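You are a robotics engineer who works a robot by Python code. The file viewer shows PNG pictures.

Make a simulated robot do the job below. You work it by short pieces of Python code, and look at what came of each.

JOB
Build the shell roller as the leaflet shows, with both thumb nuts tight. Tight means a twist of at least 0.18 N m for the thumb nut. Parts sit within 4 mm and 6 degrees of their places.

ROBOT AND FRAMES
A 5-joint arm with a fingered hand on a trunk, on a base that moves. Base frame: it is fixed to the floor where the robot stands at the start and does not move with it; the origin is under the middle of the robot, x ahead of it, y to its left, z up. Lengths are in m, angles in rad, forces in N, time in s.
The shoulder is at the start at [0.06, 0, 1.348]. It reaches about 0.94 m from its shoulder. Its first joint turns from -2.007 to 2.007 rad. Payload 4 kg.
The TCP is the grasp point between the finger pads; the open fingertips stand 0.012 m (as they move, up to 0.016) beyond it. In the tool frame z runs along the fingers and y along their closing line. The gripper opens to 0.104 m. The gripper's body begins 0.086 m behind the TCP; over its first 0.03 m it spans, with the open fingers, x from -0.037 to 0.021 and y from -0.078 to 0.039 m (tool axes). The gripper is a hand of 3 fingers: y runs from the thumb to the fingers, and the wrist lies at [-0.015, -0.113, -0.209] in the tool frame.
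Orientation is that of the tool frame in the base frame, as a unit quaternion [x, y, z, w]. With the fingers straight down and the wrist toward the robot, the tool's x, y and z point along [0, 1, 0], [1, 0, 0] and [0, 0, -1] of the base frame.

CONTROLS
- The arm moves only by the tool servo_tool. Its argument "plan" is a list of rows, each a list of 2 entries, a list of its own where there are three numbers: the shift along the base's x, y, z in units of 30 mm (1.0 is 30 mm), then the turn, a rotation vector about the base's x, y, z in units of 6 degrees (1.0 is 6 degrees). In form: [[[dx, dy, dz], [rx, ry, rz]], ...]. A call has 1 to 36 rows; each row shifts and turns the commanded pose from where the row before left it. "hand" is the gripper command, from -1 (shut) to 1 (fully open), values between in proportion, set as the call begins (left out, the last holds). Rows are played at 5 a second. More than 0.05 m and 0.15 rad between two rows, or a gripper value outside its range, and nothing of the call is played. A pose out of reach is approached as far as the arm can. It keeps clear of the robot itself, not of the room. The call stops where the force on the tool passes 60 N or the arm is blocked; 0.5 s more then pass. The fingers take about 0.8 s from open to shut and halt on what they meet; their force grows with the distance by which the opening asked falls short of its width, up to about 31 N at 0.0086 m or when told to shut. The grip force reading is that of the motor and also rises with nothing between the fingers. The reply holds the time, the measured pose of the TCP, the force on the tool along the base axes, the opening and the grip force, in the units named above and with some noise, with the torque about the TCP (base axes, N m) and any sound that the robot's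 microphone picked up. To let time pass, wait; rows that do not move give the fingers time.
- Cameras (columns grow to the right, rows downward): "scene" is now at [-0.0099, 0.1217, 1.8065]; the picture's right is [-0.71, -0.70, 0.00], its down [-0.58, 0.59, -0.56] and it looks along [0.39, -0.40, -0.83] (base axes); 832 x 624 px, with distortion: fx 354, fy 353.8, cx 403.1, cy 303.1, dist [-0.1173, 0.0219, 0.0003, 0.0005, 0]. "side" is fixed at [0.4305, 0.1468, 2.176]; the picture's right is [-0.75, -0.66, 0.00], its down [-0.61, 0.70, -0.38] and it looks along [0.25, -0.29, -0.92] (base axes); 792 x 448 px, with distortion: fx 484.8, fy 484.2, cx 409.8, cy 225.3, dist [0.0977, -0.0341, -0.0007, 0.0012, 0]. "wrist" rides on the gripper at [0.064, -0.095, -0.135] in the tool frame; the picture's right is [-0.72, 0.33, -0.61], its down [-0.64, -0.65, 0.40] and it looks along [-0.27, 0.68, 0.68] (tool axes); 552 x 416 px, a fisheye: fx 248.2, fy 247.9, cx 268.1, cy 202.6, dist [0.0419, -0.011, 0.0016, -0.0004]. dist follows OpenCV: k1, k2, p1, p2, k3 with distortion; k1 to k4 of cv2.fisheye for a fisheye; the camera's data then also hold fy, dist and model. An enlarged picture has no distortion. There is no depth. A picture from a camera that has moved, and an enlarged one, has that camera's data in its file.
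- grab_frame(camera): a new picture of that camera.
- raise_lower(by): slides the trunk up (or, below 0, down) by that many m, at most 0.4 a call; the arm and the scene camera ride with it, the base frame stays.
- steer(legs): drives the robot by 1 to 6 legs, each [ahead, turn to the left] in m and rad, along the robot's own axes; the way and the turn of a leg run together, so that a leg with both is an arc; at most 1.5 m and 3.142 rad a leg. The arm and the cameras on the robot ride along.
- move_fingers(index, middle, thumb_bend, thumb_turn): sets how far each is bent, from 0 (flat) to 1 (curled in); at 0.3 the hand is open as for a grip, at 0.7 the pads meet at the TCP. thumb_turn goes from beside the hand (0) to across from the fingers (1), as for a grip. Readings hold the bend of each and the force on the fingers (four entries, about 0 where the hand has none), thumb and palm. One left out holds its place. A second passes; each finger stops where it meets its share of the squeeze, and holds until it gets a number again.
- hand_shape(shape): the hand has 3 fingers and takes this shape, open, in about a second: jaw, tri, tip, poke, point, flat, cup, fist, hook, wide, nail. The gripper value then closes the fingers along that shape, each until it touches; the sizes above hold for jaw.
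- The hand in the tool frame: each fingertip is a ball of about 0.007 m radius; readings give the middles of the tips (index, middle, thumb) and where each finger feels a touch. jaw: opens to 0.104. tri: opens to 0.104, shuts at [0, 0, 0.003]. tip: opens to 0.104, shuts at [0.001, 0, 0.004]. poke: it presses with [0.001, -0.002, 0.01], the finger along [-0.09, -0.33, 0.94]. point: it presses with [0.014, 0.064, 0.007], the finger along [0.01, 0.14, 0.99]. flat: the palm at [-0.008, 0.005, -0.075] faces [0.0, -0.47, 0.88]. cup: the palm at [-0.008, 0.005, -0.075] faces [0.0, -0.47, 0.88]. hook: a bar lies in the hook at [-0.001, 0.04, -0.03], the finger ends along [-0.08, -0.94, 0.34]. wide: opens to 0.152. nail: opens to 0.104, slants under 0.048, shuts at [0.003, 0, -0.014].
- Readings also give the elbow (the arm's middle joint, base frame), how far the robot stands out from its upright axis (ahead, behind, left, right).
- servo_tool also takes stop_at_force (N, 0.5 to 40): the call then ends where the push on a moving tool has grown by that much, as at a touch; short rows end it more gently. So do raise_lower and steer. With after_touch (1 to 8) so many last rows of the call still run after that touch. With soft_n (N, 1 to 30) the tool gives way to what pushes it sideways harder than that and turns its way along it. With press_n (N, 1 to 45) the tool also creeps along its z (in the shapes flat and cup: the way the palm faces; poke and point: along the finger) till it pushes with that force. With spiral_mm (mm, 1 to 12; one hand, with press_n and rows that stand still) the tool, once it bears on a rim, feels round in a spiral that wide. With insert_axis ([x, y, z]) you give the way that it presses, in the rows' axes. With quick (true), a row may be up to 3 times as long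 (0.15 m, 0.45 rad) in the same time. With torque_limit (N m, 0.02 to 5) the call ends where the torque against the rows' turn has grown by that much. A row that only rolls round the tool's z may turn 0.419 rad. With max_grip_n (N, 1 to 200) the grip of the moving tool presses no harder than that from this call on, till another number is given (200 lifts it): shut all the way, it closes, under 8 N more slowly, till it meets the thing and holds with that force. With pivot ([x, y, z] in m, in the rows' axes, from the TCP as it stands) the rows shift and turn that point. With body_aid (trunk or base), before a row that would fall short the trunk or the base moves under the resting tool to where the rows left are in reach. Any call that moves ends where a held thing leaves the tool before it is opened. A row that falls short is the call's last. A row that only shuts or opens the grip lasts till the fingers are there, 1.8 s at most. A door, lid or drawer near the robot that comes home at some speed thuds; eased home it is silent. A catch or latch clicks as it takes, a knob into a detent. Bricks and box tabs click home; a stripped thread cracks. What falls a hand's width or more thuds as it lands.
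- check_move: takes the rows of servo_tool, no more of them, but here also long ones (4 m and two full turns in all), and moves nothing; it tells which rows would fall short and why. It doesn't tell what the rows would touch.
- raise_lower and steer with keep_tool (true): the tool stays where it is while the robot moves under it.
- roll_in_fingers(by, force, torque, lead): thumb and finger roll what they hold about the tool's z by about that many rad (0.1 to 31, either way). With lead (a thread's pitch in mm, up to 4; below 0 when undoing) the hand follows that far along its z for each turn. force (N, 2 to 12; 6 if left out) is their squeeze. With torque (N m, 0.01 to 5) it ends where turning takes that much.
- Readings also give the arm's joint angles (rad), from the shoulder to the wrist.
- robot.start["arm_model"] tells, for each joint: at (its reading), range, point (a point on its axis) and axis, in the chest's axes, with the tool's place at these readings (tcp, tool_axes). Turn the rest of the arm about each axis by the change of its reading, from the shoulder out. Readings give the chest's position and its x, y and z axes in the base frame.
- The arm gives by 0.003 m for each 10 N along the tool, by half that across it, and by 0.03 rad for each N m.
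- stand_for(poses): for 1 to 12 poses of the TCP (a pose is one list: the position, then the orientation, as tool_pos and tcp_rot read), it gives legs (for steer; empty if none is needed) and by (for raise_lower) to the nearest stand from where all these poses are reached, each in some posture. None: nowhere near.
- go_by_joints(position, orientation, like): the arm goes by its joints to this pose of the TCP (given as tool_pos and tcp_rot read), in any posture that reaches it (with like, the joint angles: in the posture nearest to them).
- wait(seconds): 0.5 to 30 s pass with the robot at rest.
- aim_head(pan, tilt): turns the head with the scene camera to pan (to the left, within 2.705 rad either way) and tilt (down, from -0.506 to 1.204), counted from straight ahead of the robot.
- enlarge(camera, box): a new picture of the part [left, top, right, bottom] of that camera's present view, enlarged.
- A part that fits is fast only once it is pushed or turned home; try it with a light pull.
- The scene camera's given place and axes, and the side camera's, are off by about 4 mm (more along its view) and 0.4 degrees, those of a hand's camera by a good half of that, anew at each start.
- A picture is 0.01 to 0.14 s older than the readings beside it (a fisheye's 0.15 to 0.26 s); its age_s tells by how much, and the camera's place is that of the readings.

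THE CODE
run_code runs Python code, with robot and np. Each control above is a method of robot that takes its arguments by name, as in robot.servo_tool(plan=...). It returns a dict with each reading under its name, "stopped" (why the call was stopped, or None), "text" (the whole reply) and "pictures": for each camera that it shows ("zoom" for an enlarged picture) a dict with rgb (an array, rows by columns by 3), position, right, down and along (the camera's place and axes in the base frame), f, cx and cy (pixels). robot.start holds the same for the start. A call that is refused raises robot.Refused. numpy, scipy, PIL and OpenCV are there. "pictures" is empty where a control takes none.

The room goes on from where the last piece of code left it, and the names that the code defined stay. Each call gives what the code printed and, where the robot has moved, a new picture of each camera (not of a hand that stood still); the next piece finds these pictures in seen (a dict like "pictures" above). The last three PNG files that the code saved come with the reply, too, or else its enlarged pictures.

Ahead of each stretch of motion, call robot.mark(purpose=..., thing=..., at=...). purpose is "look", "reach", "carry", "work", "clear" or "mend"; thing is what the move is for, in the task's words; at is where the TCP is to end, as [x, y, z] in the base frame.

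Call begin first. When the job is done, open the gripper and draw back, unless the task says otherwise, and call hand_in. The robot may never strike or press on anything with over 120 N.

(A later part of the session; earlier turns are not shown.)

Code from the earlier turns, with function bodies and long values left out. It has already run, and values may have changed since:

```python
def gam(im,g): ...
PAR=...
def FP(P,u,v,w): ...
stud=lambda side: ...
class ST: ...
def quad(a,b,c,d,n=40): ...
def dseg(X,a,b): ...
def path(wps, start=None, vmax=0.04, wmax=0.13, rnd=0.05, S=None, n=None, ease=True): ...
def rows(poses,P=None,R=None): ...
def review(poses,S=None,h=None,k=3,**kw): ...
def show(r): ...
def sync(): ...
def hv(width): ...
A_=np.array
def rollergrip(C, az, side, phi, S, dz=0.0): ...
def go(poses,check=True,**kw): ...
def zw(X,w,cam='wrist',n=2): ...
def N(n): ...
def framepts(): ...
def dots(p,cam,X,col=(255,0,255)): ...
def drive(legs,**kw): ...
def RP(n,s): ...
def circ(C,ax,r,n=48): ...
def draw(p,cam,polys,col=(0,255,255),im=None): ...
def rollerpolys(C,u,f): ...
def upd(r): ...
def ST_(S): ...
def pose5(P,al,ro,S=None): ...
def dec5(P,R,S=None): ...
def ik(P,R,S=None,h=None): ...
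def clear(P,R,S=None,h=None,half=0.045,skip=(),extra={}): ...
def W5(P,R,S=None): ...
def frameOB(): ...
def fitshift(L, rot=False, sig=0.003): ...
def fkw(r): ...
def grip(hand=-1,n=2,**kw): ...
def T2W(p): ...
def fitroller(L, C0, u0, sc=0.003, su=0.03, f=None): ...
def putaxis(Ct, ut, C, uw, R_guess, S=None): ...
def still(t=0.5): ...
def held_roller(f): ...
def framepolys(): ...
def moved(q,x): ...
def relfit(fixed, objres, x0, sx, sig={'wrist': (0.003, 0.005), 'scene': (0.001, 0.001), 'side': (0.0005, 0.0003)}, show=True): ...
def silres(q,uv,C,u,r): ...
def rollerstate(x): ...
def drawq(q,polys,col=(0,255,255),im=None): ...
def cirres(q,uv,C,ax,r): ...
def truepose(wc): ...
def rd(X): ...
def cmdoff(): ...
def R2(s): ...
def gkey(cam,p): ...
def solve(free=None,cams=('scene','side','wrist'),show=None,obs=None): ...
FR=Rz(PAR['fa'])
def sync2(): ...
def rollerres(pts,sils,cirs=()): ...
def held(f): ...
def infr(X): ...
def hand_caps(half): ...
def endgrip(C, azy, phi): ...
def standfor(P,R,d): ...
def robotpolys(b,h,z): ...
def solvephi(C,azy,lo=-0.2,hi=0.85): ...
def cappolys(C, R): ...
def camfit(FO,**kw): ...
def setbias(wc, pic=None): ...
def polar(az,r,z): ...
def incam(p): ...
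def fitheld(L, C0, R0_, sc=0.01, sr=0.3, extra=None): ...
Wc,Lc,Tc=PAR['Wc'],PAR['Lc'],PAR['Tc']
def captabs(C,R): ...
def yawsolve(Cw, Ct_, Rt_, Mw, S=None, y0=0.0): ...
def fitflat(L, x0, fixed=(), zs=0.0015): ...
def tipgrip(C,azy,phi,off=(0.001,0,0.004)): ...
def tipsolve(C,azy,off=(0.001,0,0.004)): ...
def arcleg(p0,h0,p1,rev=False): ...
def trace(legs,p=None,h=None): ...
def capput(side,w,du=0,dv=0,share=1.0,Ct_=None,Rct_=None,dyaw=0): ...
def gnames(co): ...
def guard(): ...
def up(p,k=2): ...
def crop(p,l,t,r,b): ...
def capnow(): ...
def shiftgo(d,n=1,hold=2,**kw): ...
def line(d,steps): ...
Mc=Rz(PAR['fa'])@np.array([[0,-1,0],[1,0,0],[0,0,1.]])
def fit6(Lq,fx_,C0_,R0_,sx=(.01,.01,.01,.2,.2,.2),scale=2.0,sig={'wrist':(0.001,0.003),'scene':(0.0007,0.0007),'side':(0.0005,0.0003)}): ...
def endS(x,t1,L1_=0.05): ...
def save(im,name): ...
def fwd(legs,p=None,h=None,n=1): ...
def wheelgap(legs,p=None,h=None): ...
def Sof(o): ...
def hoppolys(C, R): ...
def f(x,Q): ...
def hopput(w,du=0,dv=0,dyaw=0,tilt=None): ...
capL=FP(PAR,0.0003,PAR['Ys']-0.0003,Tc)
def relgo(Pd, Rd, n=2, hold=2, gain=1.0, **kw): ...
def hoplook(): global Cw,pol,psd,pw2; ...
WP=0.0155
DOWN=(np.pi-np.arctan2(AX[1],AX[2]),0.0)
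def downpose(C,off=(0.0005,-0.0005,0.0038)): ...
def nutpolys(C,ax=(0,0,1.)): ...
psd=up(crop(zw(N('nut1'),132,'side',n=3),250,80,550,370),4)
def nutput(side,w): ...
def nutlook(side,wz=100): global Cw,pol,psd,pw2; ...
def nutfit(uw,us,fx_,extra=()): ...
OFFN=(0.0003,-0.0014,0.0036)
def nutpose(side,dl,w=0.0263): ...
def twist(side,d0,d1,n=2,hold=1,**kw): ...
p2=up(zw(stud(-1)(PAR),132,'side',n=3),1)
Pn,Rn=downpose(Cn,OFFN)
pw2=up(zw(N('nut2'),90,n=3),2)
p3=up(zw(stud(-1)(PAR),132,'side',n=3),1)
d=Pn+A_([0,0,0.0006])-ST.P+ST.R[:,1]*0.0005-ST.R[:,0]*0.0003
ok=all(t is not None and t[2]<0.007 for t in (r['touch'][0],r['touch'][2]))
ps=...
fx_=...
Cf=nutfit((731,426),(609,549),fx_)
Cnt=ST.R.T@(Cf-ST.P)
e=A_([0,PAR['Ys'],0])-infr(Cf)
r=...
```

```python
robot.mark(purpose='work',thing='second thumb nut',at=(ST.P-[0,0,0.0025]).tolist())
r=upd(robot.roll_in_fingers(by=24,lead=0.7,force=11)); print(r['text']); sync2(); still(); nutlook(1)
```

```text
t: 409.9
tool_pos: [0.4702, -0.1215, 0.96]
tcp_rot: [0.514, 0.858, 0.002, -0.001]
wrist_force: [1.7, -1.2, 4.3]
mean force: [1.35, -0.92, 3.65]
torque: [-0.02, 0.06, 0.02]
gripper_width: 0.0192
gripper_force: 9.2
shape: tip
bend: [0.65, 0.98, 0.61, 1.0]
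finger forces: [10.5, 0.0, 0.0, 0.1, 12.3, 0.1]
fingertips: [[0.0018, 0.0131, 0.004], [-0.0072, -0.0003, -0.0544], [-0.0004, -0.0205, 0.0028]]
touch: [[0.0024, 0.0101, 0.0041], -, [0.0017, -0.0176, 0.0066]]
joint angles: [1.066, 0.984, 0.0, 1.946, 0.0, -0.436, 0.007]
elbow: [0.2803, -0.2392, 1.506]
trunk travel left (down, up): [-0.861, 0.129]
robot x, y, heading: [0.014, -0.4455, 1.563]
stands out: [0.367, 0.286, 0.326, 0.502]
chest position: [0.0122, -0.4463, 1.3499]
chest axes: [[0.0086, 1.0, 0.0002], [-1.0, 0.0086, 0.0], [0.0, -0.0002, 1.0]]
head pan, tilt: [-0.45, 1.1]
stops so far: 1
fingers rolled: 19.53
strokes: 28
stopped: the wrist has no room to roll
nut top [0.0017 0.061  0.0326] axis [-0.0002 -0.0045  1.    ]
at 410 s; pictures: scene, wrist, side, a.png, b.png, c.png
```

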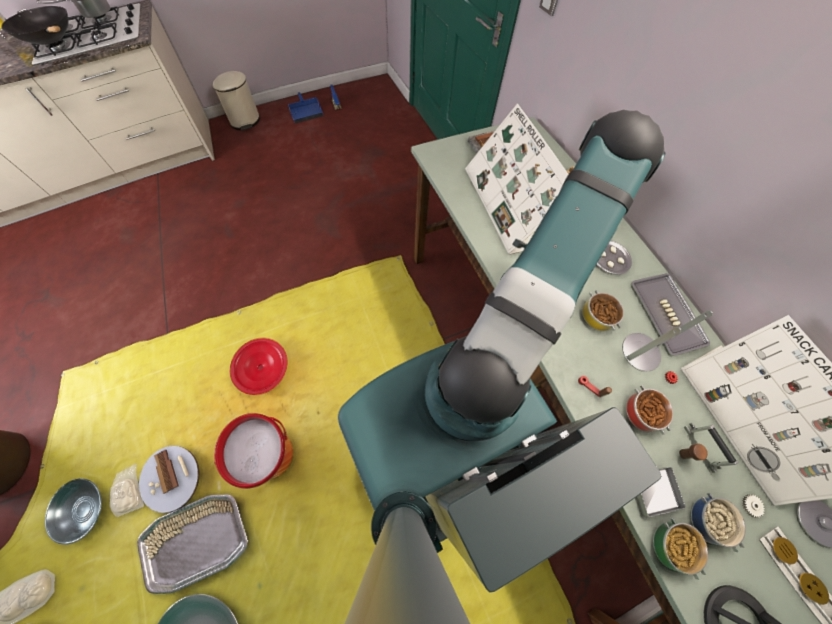

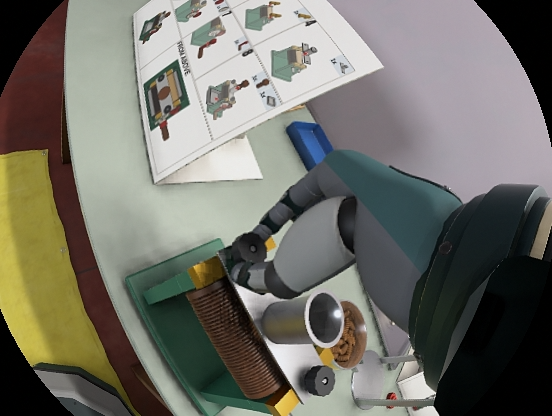

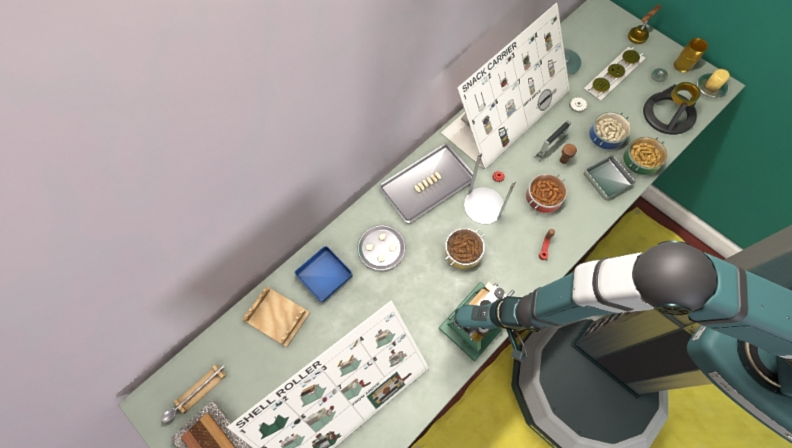

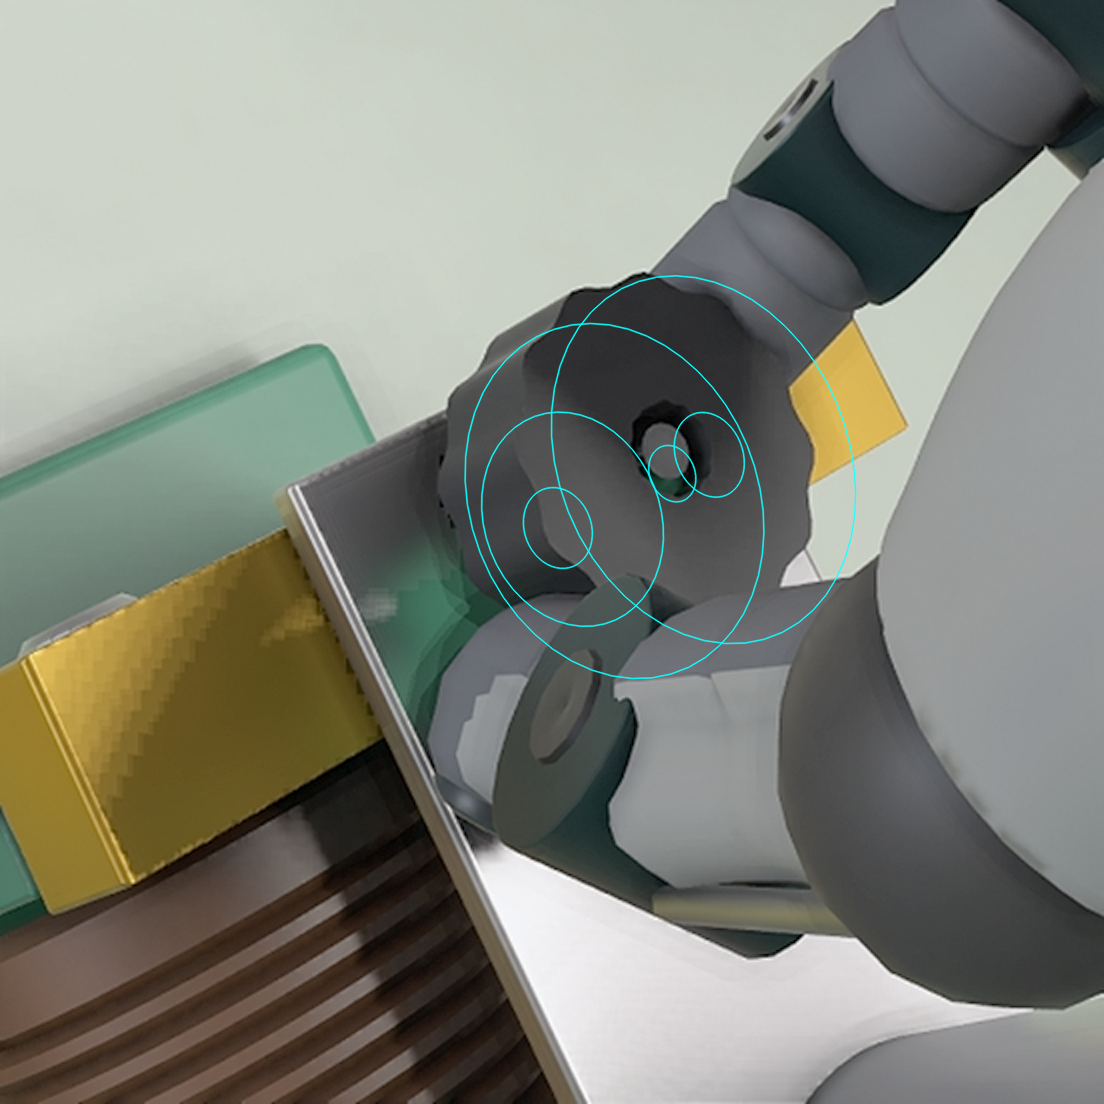

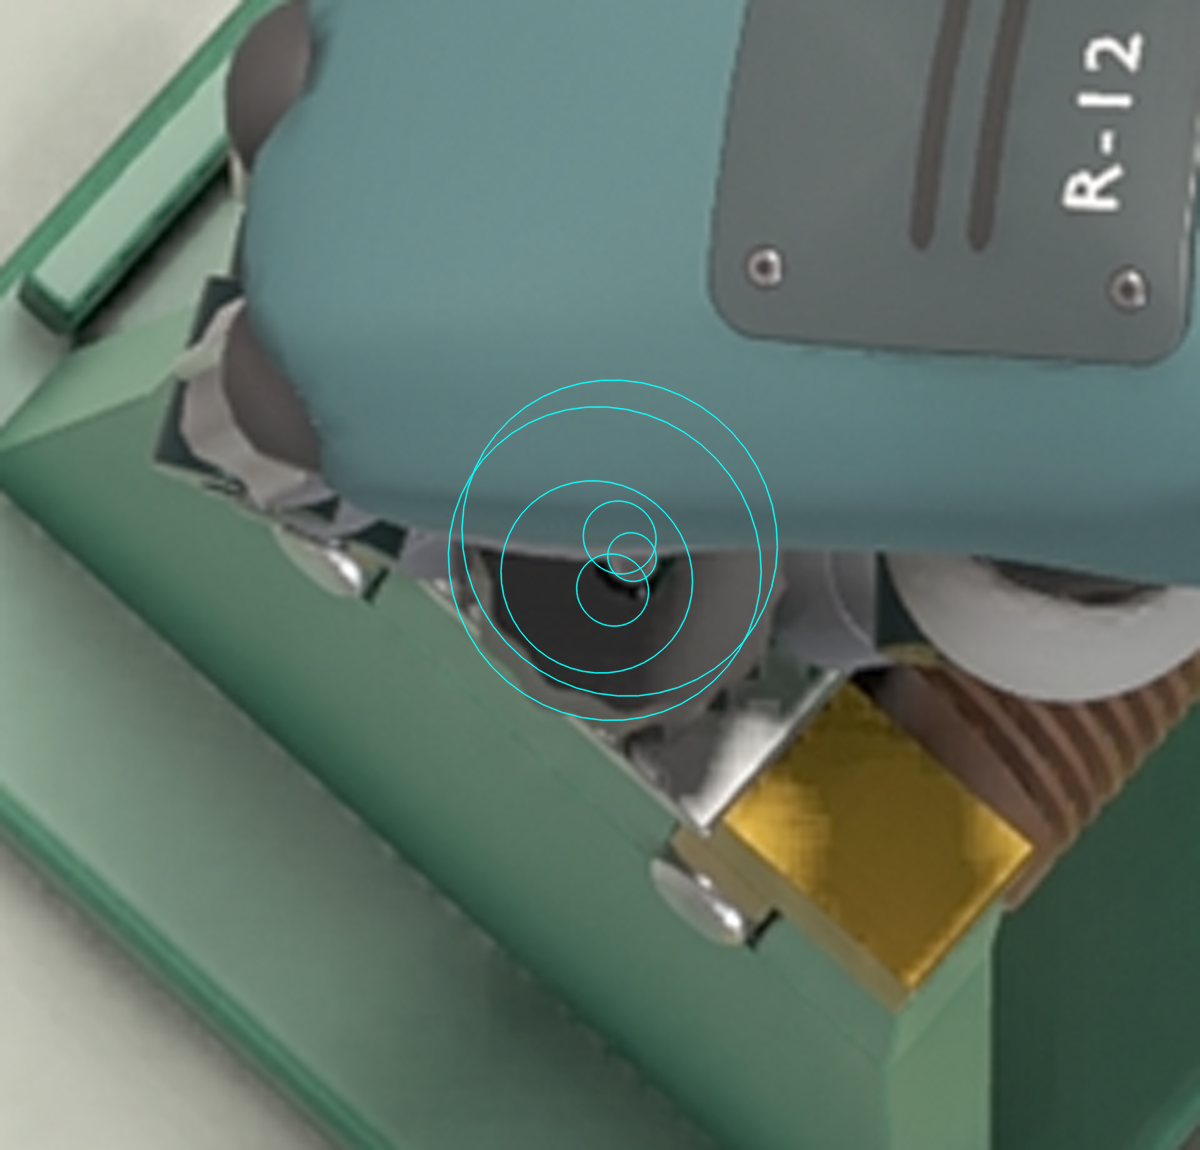

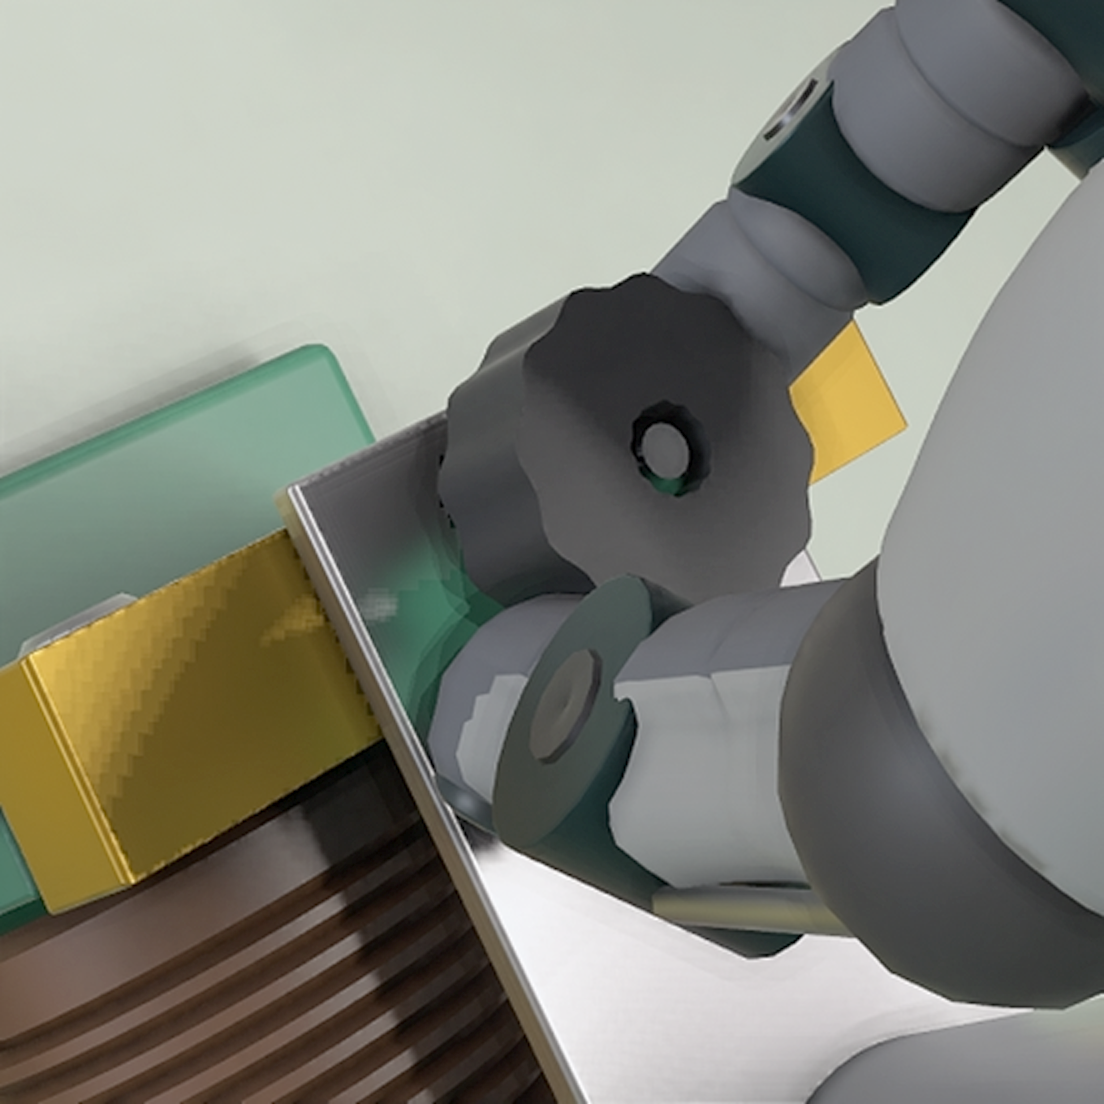

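```python
import inspect
guard()
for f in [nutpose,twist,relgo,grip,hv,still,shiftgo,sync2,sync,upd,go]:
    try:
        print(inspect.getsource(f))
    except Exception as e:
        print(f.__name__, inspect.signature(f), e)
print(ST['P'],ST['cP'])
```

```text
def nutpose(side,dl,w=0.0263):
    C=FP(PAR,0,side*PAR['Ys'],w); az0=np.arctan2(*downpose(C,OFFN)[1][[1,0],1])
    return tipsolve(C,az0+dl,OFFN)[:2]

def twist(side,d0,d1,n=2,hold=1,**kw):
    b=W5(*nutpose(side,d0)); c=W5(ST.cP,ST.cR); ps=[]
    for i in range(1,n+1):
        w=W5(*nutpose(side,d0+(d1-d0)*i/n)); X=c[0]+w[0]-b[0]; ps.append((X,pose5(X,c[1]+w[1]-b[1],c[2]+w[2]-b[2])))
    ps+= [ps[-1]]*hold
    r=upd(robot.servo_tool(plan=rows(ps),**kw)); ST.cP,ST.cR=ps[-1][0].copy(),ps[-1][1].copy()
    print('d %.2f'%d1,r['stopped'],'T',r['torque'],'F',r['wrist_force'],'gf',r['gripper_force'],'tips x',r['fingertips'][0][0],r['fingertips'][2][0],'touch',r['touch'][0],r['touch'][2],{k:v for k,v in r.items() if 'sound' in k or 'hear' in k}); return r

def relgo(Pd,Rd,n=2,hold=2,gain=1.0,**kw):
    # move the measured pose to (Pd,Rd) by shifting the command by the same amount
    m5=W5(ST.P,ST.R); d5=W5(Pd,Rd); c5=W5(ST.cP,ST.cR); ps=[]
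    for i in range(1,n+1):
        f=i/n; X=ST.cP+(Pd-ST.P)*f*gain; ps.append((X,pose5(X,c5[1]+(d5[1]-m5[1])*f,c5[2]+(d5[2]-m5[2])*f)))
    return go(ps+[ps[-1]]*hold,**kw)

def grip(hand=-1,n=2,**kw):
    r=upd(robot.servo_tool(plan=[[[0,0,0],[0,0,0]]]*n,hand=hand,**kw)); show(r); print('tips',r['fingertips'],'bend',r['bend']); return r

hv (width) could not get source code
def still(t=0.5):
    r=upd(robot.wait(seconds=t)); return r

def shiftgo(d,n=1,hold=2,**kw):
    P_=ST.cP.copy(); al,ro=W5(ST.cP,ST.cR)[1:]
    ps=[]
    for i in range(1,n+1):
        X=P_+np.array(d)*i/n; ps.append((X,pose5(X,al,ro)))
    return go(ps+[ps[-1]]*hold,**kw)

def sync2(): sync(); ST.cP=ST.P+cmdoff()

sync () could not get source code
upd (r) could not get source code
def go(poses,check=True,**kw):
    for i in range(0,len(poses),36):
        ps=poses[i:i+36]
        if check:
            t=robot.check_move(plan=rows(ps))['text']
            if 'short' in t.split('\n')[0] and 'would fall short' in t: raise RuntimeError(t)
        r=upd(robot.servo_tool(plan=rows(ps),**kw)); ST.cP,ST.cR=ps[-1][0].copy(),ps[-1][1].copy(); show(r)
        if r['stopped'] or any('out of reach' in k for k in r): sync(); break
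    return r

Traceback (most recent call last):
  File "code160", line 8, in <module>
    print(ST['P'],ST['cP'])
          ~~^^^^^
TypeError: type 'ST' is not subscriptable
at 410 s; pictures: none, as the robot has not moved
```

```python
print(ST.P,ST.cP,hv(0.032))
for dl in [0.45,0.4,0.3,0.1,0,-0.15]:
    P_,R_=nutpose(1,dl); print(dl,P_,W5(P_,R_)[1:], R_[:,2])
print(W5(ST.P,ST.R))
print(OFFN)
print({k:v for k,v in ST.r.items() if k not in('text','pictures')})
```

```text
[ 0.4701 -0.1216  0.9603] [ 0.4707 -0.1217  0.9601] -0.3846153846153846
0.45 [ 0.4663 -0.1193  0.9597] (np.float64(2.425932304963106), np.float64(-0.5219268607958911)) [ 0.266  -0.1903 -0.945 ]
0.4 [ 0.4665 -0.1194  0.9598] (np.float64(2.4417259214794815), np.float64(-0.46229653485281436)) [ 0.2249 -0.1786 -0.9579]
0.3 [ 0.4668 -0.1196  0.9598] (np.float64(2.4663287817894997), np.float64(-0.3449546468259422)) [ 0.1515 -0.1473 -0.9774]
0.1 [ 0.4674 -0.1202  0.9598] (np.float64(2.492565128003391), np.float64(-0.11455987410036314)) [ 0.039  -0.057  -0.9976]
0 [ 0.4676 -0.1205  0.9598] (np.float64(2.4957238912812385), np.float64(-1.7478062626861175e-06)) [-0.  0. -1.]
-0.15 [ 0.4677 -0.1211  0.9598] (np.float64(2.488484675543529), np.float64(0.17286631083194232)) [-0.0358  0.0982 -0.9945]
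(array([ 0.4701, -0.1216,  0.9603]), np.float64(2.4933116338614534), np.float64(0.005093647907495802))
(0.0003, -0.0014, 0.0036)
{'stopped': None, 't': 410.5, 'tool_pos': [0.4701, -0.1216, 0.9603], 'tcp_rot': [0.514, 0.858, 0.002, -0.001], 'wrist_force': [0.5, 0.1, 0.0], 'mean force': [0.57, -0.49, 1.25], 'torque': [-0.02, 0.02, 0.02], 'gripper_width': 0.0192, 'gripper_force': 3.9, 'shape': 'tip', 'bend': [0.64, 0.99, 0.61, 1.0], 'finger forces': [7.3, 0.0, 0.1, 0.0, 7.0, 0.0], 'fingertips': [[0.0018, 0.0131, 0.004], [-0.0075, -0.001, -0.0574], [0.0001, -0.0196, 0.0032]], 'touch': [[0.0006, 0.0097, 0.0038], None, [0.0019, -0.015, 0.0033]], 'joint angles': [1.066, 0.983, 0.0, 1.948, 0.0, -0.436, 0.005], 'elbow': [0.2801, -0.2424, 1.5043], 'trunk travel left (down, up)': [-0.861, 0.129], 'robot x, y, heading': [0.014, -0.4455, 1.563], 'stands out': [0.367, 0.286, 0.326, 0.502], 'chest position': [0.0123, -0.446, 1.3498], 'chest axes': [[0.0085, 1.0, 0.0], [-1.0, 0.0085, 0.0001], [0.0001, 0.0, 1.0]], 'head pan, tilt': [-0.45, 1.1], 'stops so far': 1}
at 410 s; pictures: none, as the robot has not moved
```

```python
Pd,Rd=nutpose(1,0.4,w=0.0283)
robot.mark(purpose='work',thing='second thumb nut',at=[float(x) for x in Pd])
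grip(hv(0.034),1)
Pd=Pd+np.array([0.0003,-0.0006,0])
r=relgo(Pd,Rd,n=4,hold=2)
print(Pd,ST.P,W5(ST.P,ST.R)[1:],W5(Pd,Rd)[1:],r['touch'],r['fingertips'],r['wrist_force'])
```

```text
t 411.7 stop None P [ 0.4701 -0.1219  0.9611] dP mm [-0.6 -0.2  1. ] dR deg [0. 0. 0.] F [-0.2, 1.0, -0.6] T [-0.03, -0.04, -0.03] w 0.0332 gf 0.1 ff [0.1, 0.0, 0.0, 0.1, 0.0, 0.1]
{'mean force': [-0.51, -0.08, -0.3], "joints allow a turn about the tool's z of": [0.0, 0.0], 'stops so far': 1}
tips [[0.0, 0.0243, 0.0044], [-0.0096, -0.0032, -0.0477], [0.0001, -0.0268, 0.0029]] bend [0.56, 0.94, 0.57, 1.0]
t 413.1 stop None P [ 0.4664 -0.1193  0.9614] dP mm [-1.   0.5  0.6] dR deg [ 0.24 -0.04  0.02] F [0.1, -0.5, -0.4] T [0.01, -0.01, 0.02] w 0.033 gf 0.0 ff [0.1, 0.1, 0.0, 0.0, 0.1, 0.0]
{'mean force': [-0.12, 0.18, -0.15], "joints allow a turn about the tool's z of": [0.0, 0.0], 'stops so far': 1}
Traceback (most recent call last):
  File "code162", line 6, in <module>
    print(Pd,ST.P,W5(ST.P,ST.R)[1:],W5(Pd,Rd)[1:],r['touch'],r['fingertips'],r['wrist_force'])
                                                  ~^^^^^^^^^
KeyError: 'touch'
at 413 s; pictures: scene, wrist, side
```

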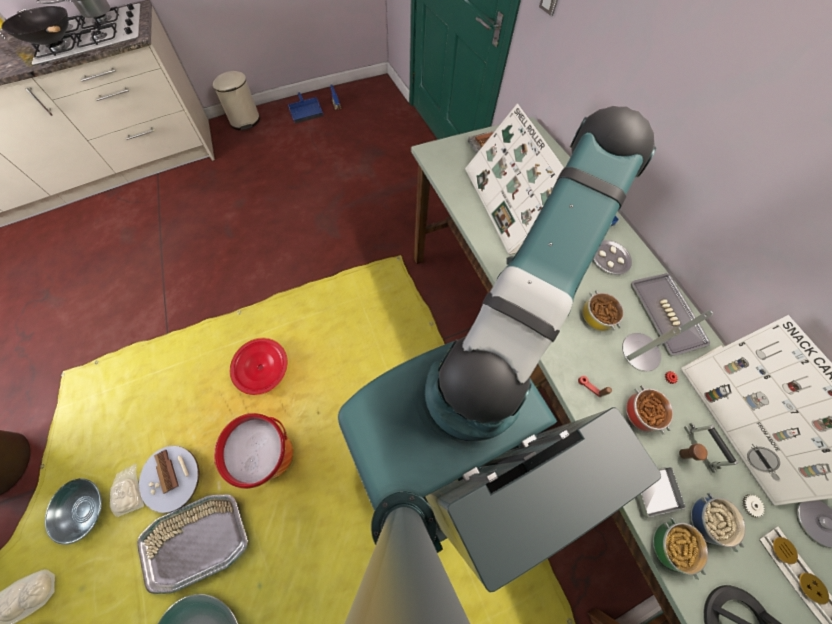

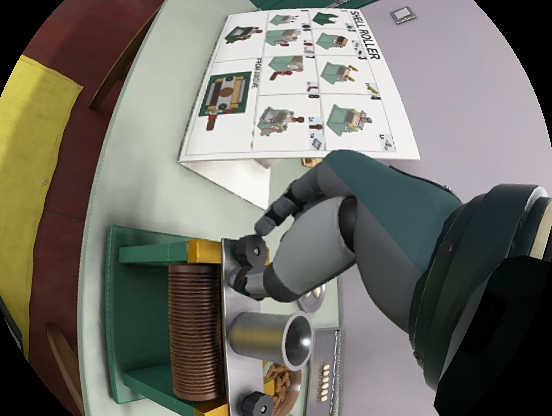

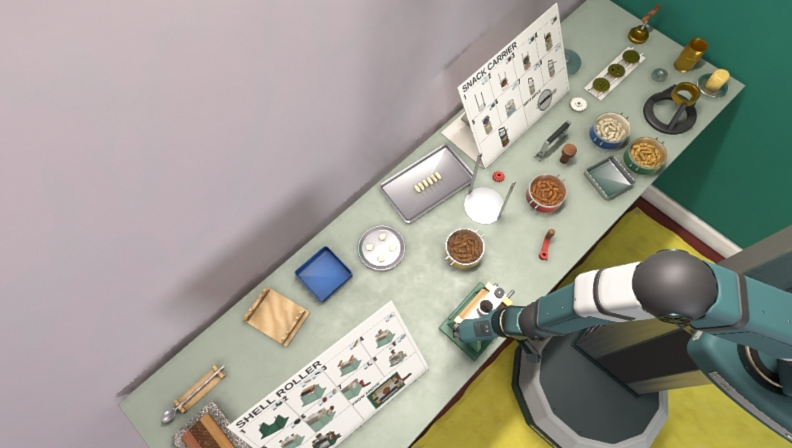

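```python
r=grip(-1,3,max_grip_n=200); print(r.get('touch'), r['finger forces'])
```

```text
t 415.0 stop None P [ 0.4663 -0.1197  0.9612] dP mm [-1.1  0.1  0.4] dR deg [ 0.08 -0.1   0.11] F [-1.2, -0.6, 0.3] T [0.03, 0.04, -0.02] w 0.0167 gf 31.1 ff [28.2, 0.1, 0.0, 0.1, 29.4, 0.0]
{'mean force': [-0.34, -0.37, 0.1], 'touch': [[0.0008, 0.0109, 0.0037], None, [0.0003, -0.0134, 0.003]], "joints allow a turn about the tool's z of": [0.0, 0.0], 'stops so far': 1}
tips [[0.0014, 0.0149, 0.0034], [-0.0081, -0.0033, -0.056], [0.0003, -0.0183, 0.0029]] bend [0.64, 0.99, 0.61, 1.0]
[[0.0008, 0.0109, 0.0037], None, [0.0003, -0.0134, 0.003]] [28.2, 0.1, 0.0, 0.1, 29.4, 0.0]
at 415 s; pictures: scene, wrist, side
```

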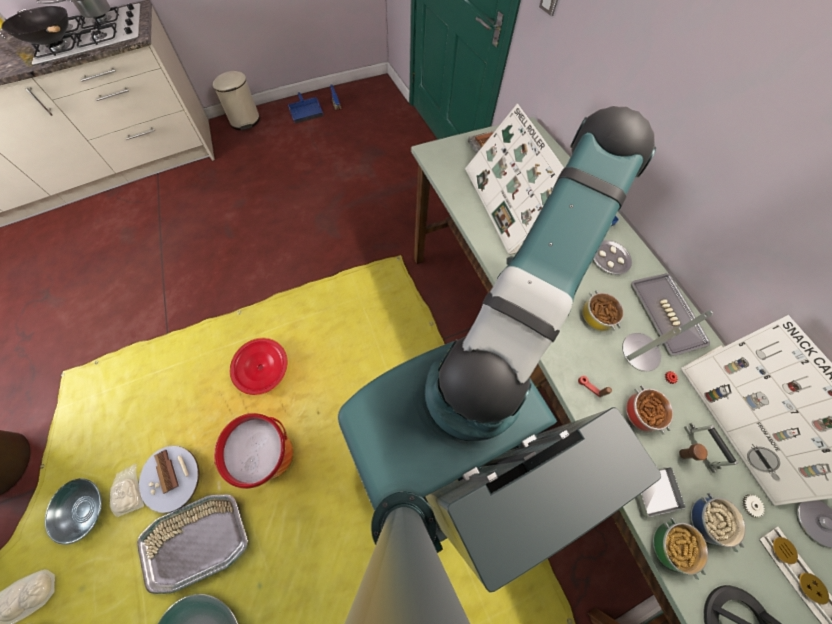

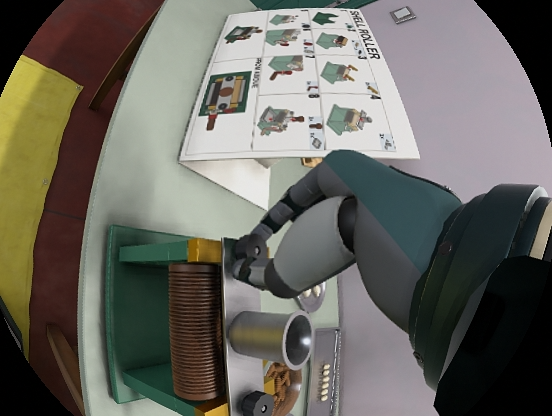

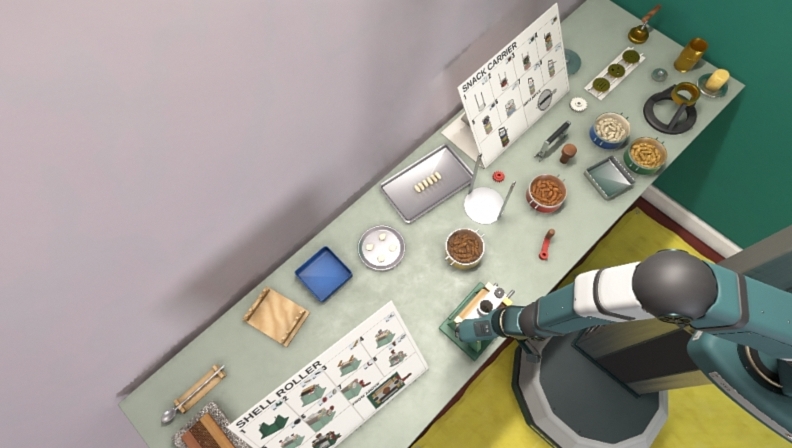

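```python
dl=0.4
while dl>-0.12:
    r=twist(1,dl,dl-0.07,n=1,hold=1); dl-=0.07
    if r['stopped'] or r['torque'][2]>=0.22 or r.get('touch') is None or abs(r['fingertips'][0][0]-r['fingertips'][2][0])>0.009: break
print(dl,r['text'])
```

```text
d 0.33 None T [0.02, -0.02, 0.03] F [-0.2, -0.4, -1.0] gf 31.4 tips x 0.0014 -0.0013 touch [0.001, 0.0114, 0.0038] [-0.0005, -0.0131, 0.0034] {}
d 0.26 None T [0.04, -0.04, 0.09] F [-0.6, 0.9, -0.6] gf 31.1 tips x 0.0014 -0.0017 touch [0.001, 0.0111, 0.0034] [-0.0011, -0.0146, 0.0031] {}
d 0.19 None T [0.06, -0.02, 0.15] F [1.7, 2.0, 0.2] gf 31.2 tips x 0.0014 -0.0017 touch [0.0012, 0.0112, 0.0038] [-0.0014, -0.0131, 0.0016] {}
d 0.12 None T [0.04, -0.07, 0.2] F [0.8, 0.5, -0.8] gf 30.7 tips x 0.0014 -0.0017 touch [0.0018, 0.0103, 0.004] [-0.0009, -0.0134, 0.0023] {}
d 0.05 None T [0.01, -0.06, 0.23] F [2.4, 0.8, -0.7] gf 31.0 tips x 0.0014 0.0001 touch [0.0011, 0.011, 0.0042] [-0.001, -0.0136, 0.0029] {}
0.04999999999999999 t: 418.9
tool_pos: [0.4678, -0.1198, 0.9606]
tcp_rot: [0.486, 0.874, -0.007, 0.017]
wrist_force: [2.4, 0.8, -0.7]
torque: [0.01, -0.06, 0.23]
gripper_width: 0.0156
gripper_force: 31.0
shape: tip
bend: [0.64, 1.0, 0.62, 1.0]
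finger forces: [30.7, 0.1, 0.0, 0.0, 29.3, 0.0]
fingertips: [[0.0014, 0.0149, 0.0034], [-0.0075, -0.0019, -0.0591], [0.0001, -0.0176, 0.003]]
touch: [[0.0011, 0.011, 0.0042], -, [-0.001, -0.0136, 0.0029]]
joint angles: [1.056, 0.977, 0.0, 1.957, 0.0, -0.443, -0.059]
elbow: [0.2762, -0.2381, 1.5099]
joints allow a turn about the tool's z of: [0.0, 0.0]
trunk travel left (down, up): [-0.861, 0.129]
robot x, y, heading: [0.014, -0.4455, 1.563]
stands out: [0.373, 0.286, 0.326, 0.497]
chest position: [0.0137, -0.4458, 1.3502]
chest axes: [[0.0086, 1.0, -0.0001], [-1.0, 0.0086, 0.0004], [0.0004, 0.0001, 1.0]]
head pan, tilt: [-0.45, 1.1]
stops so far: 1
at 419 s; pictures: scene, wrist, side
```

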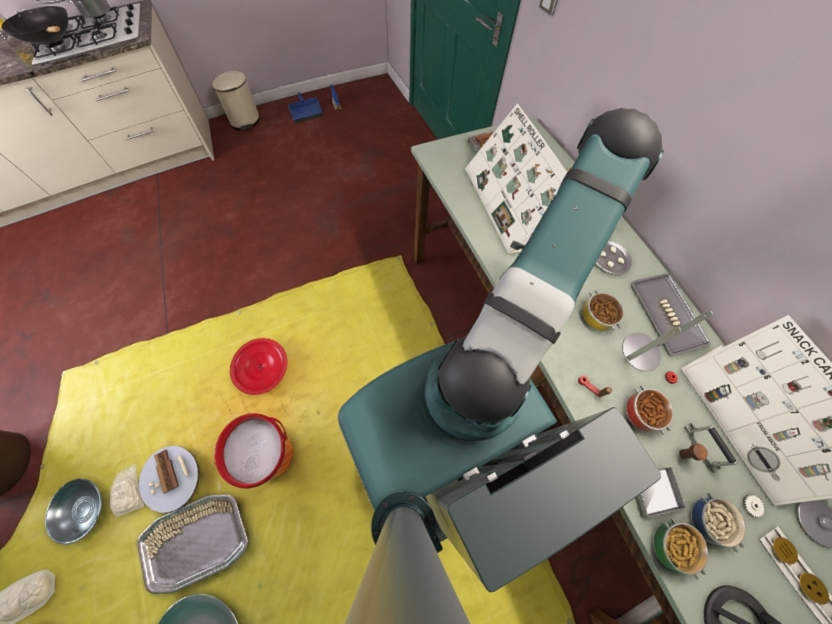

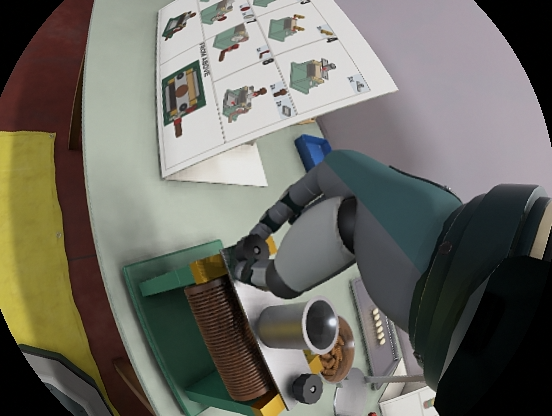

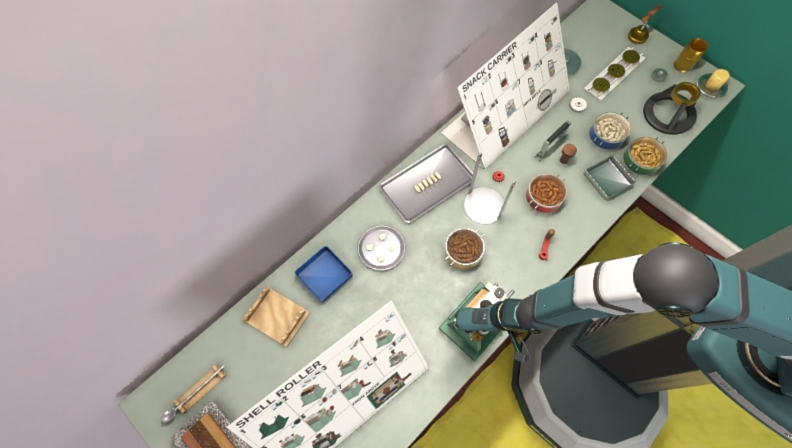

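```python
r=twist(1,dl,dl-0.05,n=1,hold=3); dl-=0.05
r=still(); print(r['torque'],r['wrist_force'],r.get('touch'),[k for k in r if k not in ('text','pictures')])
```

```text
d -0.00 None T [0.02, -0.05, 0.21] F [1.6, 0.7, 0.2] gf 31.0 tips x 0.0014 0.0006 touch [0.0009, 0.0106, 0.0044] [0.0013, -0.0138, 0.0036] {}
[-0.03, -0.08, 0.18] [1.9, -0.6, 0.9] [[0.0007, 0.0115, 0.0047], None, [0.0008, -0.014, 0.0039]] ['stopped', 't', 'tool_pos', 'tcp_rot', 'wrist_force', 'mean force', 'torque', 'gripper_width', 'gripper_force', 'shape', 'bend', 'finger forces', 'fingertips', 'touch', 'joint angles', 'elbow', 'trunk travel left (down, up)', 'robot x, y, heading', 'stands out', 'chest position', 'chest axes', 'head pan, tilt', 'stops so far']
at 420 s; pictures: scene, wrist, side
```

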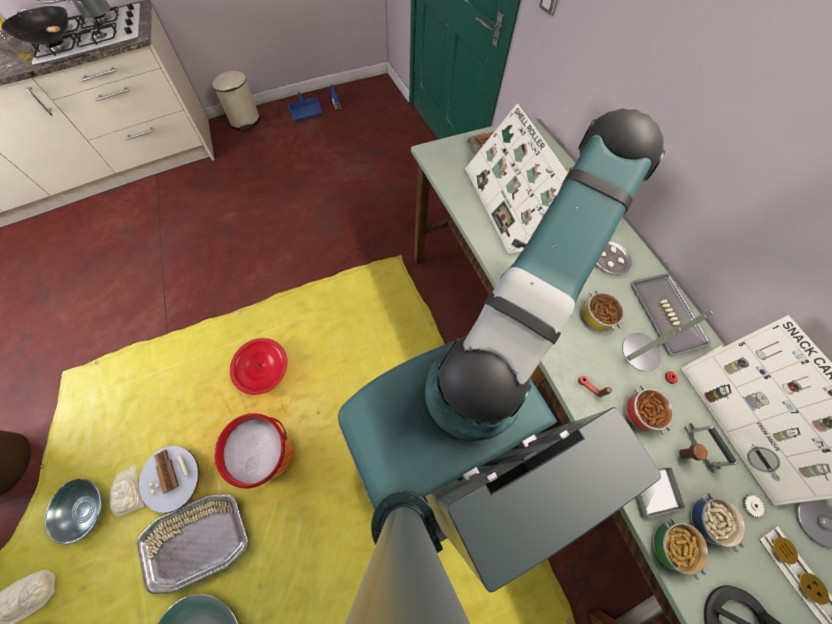

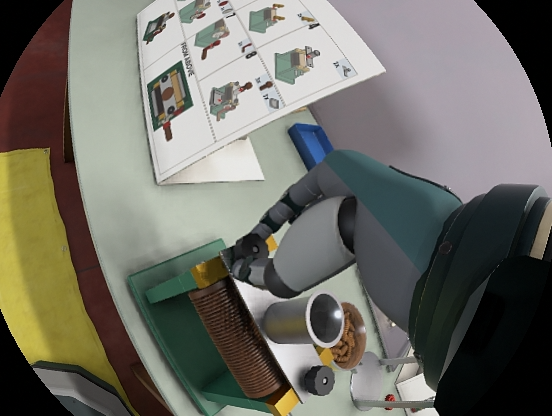

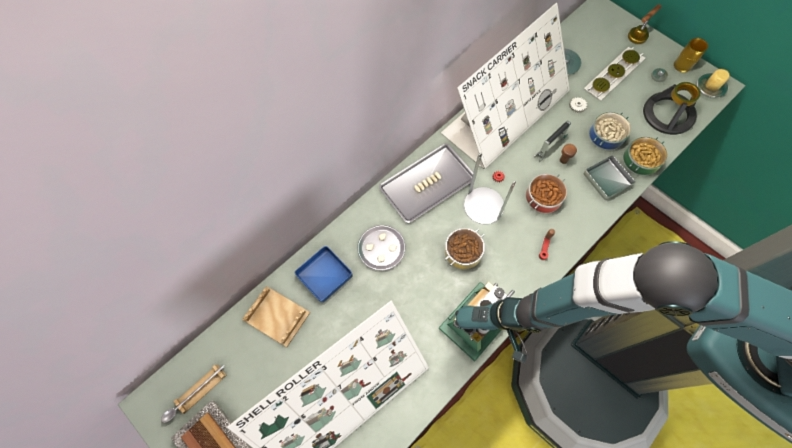

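```python
for i in range(2):
    r=twist(1,dl,dl-0.06,n=1,hold=1); dl-=0.06
    if r['stopped'] or r['torque'][2]>=0.25: break
print(dl,r['fingertips'],r['finger forces'],r['gripper_width'])
z=zw(FP(PAR,0,0.061,0.028),0.09,'wrist','a')
```

```text
d -0.06 None T [0.01, -0.04, 0.23] F [-1.8, -0.8, -0.3] gf 31.0 tips x 0.0014 0.001 touch [0.0013, 0.0106, 0.0035] [0.0007, -0.0138, 0.0026] {}
d -0.12 None T [0.03, -0.03, 0.25] F [-1.3, -0.3, -0.3] gf 31.5 tips x 0.0012 0.001 touch [0.0007, 0.0106, 0.0042] [0.002, -0.0136, 0.0029] {}
-0.12000000000000001 [[0.0012, 0.0138, 0.0044], [-0.0075, -0.0019, -0.0591], [0.001, -0.0176, 0.0027]] [30.2, 0.1, 0.1, 0.1, 30.9, 0.0] 0.0161
Traceback (most recent call last):
  File "code166", line 5, in <module>
    z=zw(FP(PAR,0,0.061,0.028),0.09,'wrist','a')
  File "code21", line 7, in zw
    ps=[zoom(cam,[int(round(l)),int(round(t)),int(round(l+w)),int(round(t+h))]) for i in range(n)]
                                                                                         ~~~~~^^^
TypeError: 'str' object cannot be interpreted as an integer
at 422 s; pictures: scene, wrist, side
```

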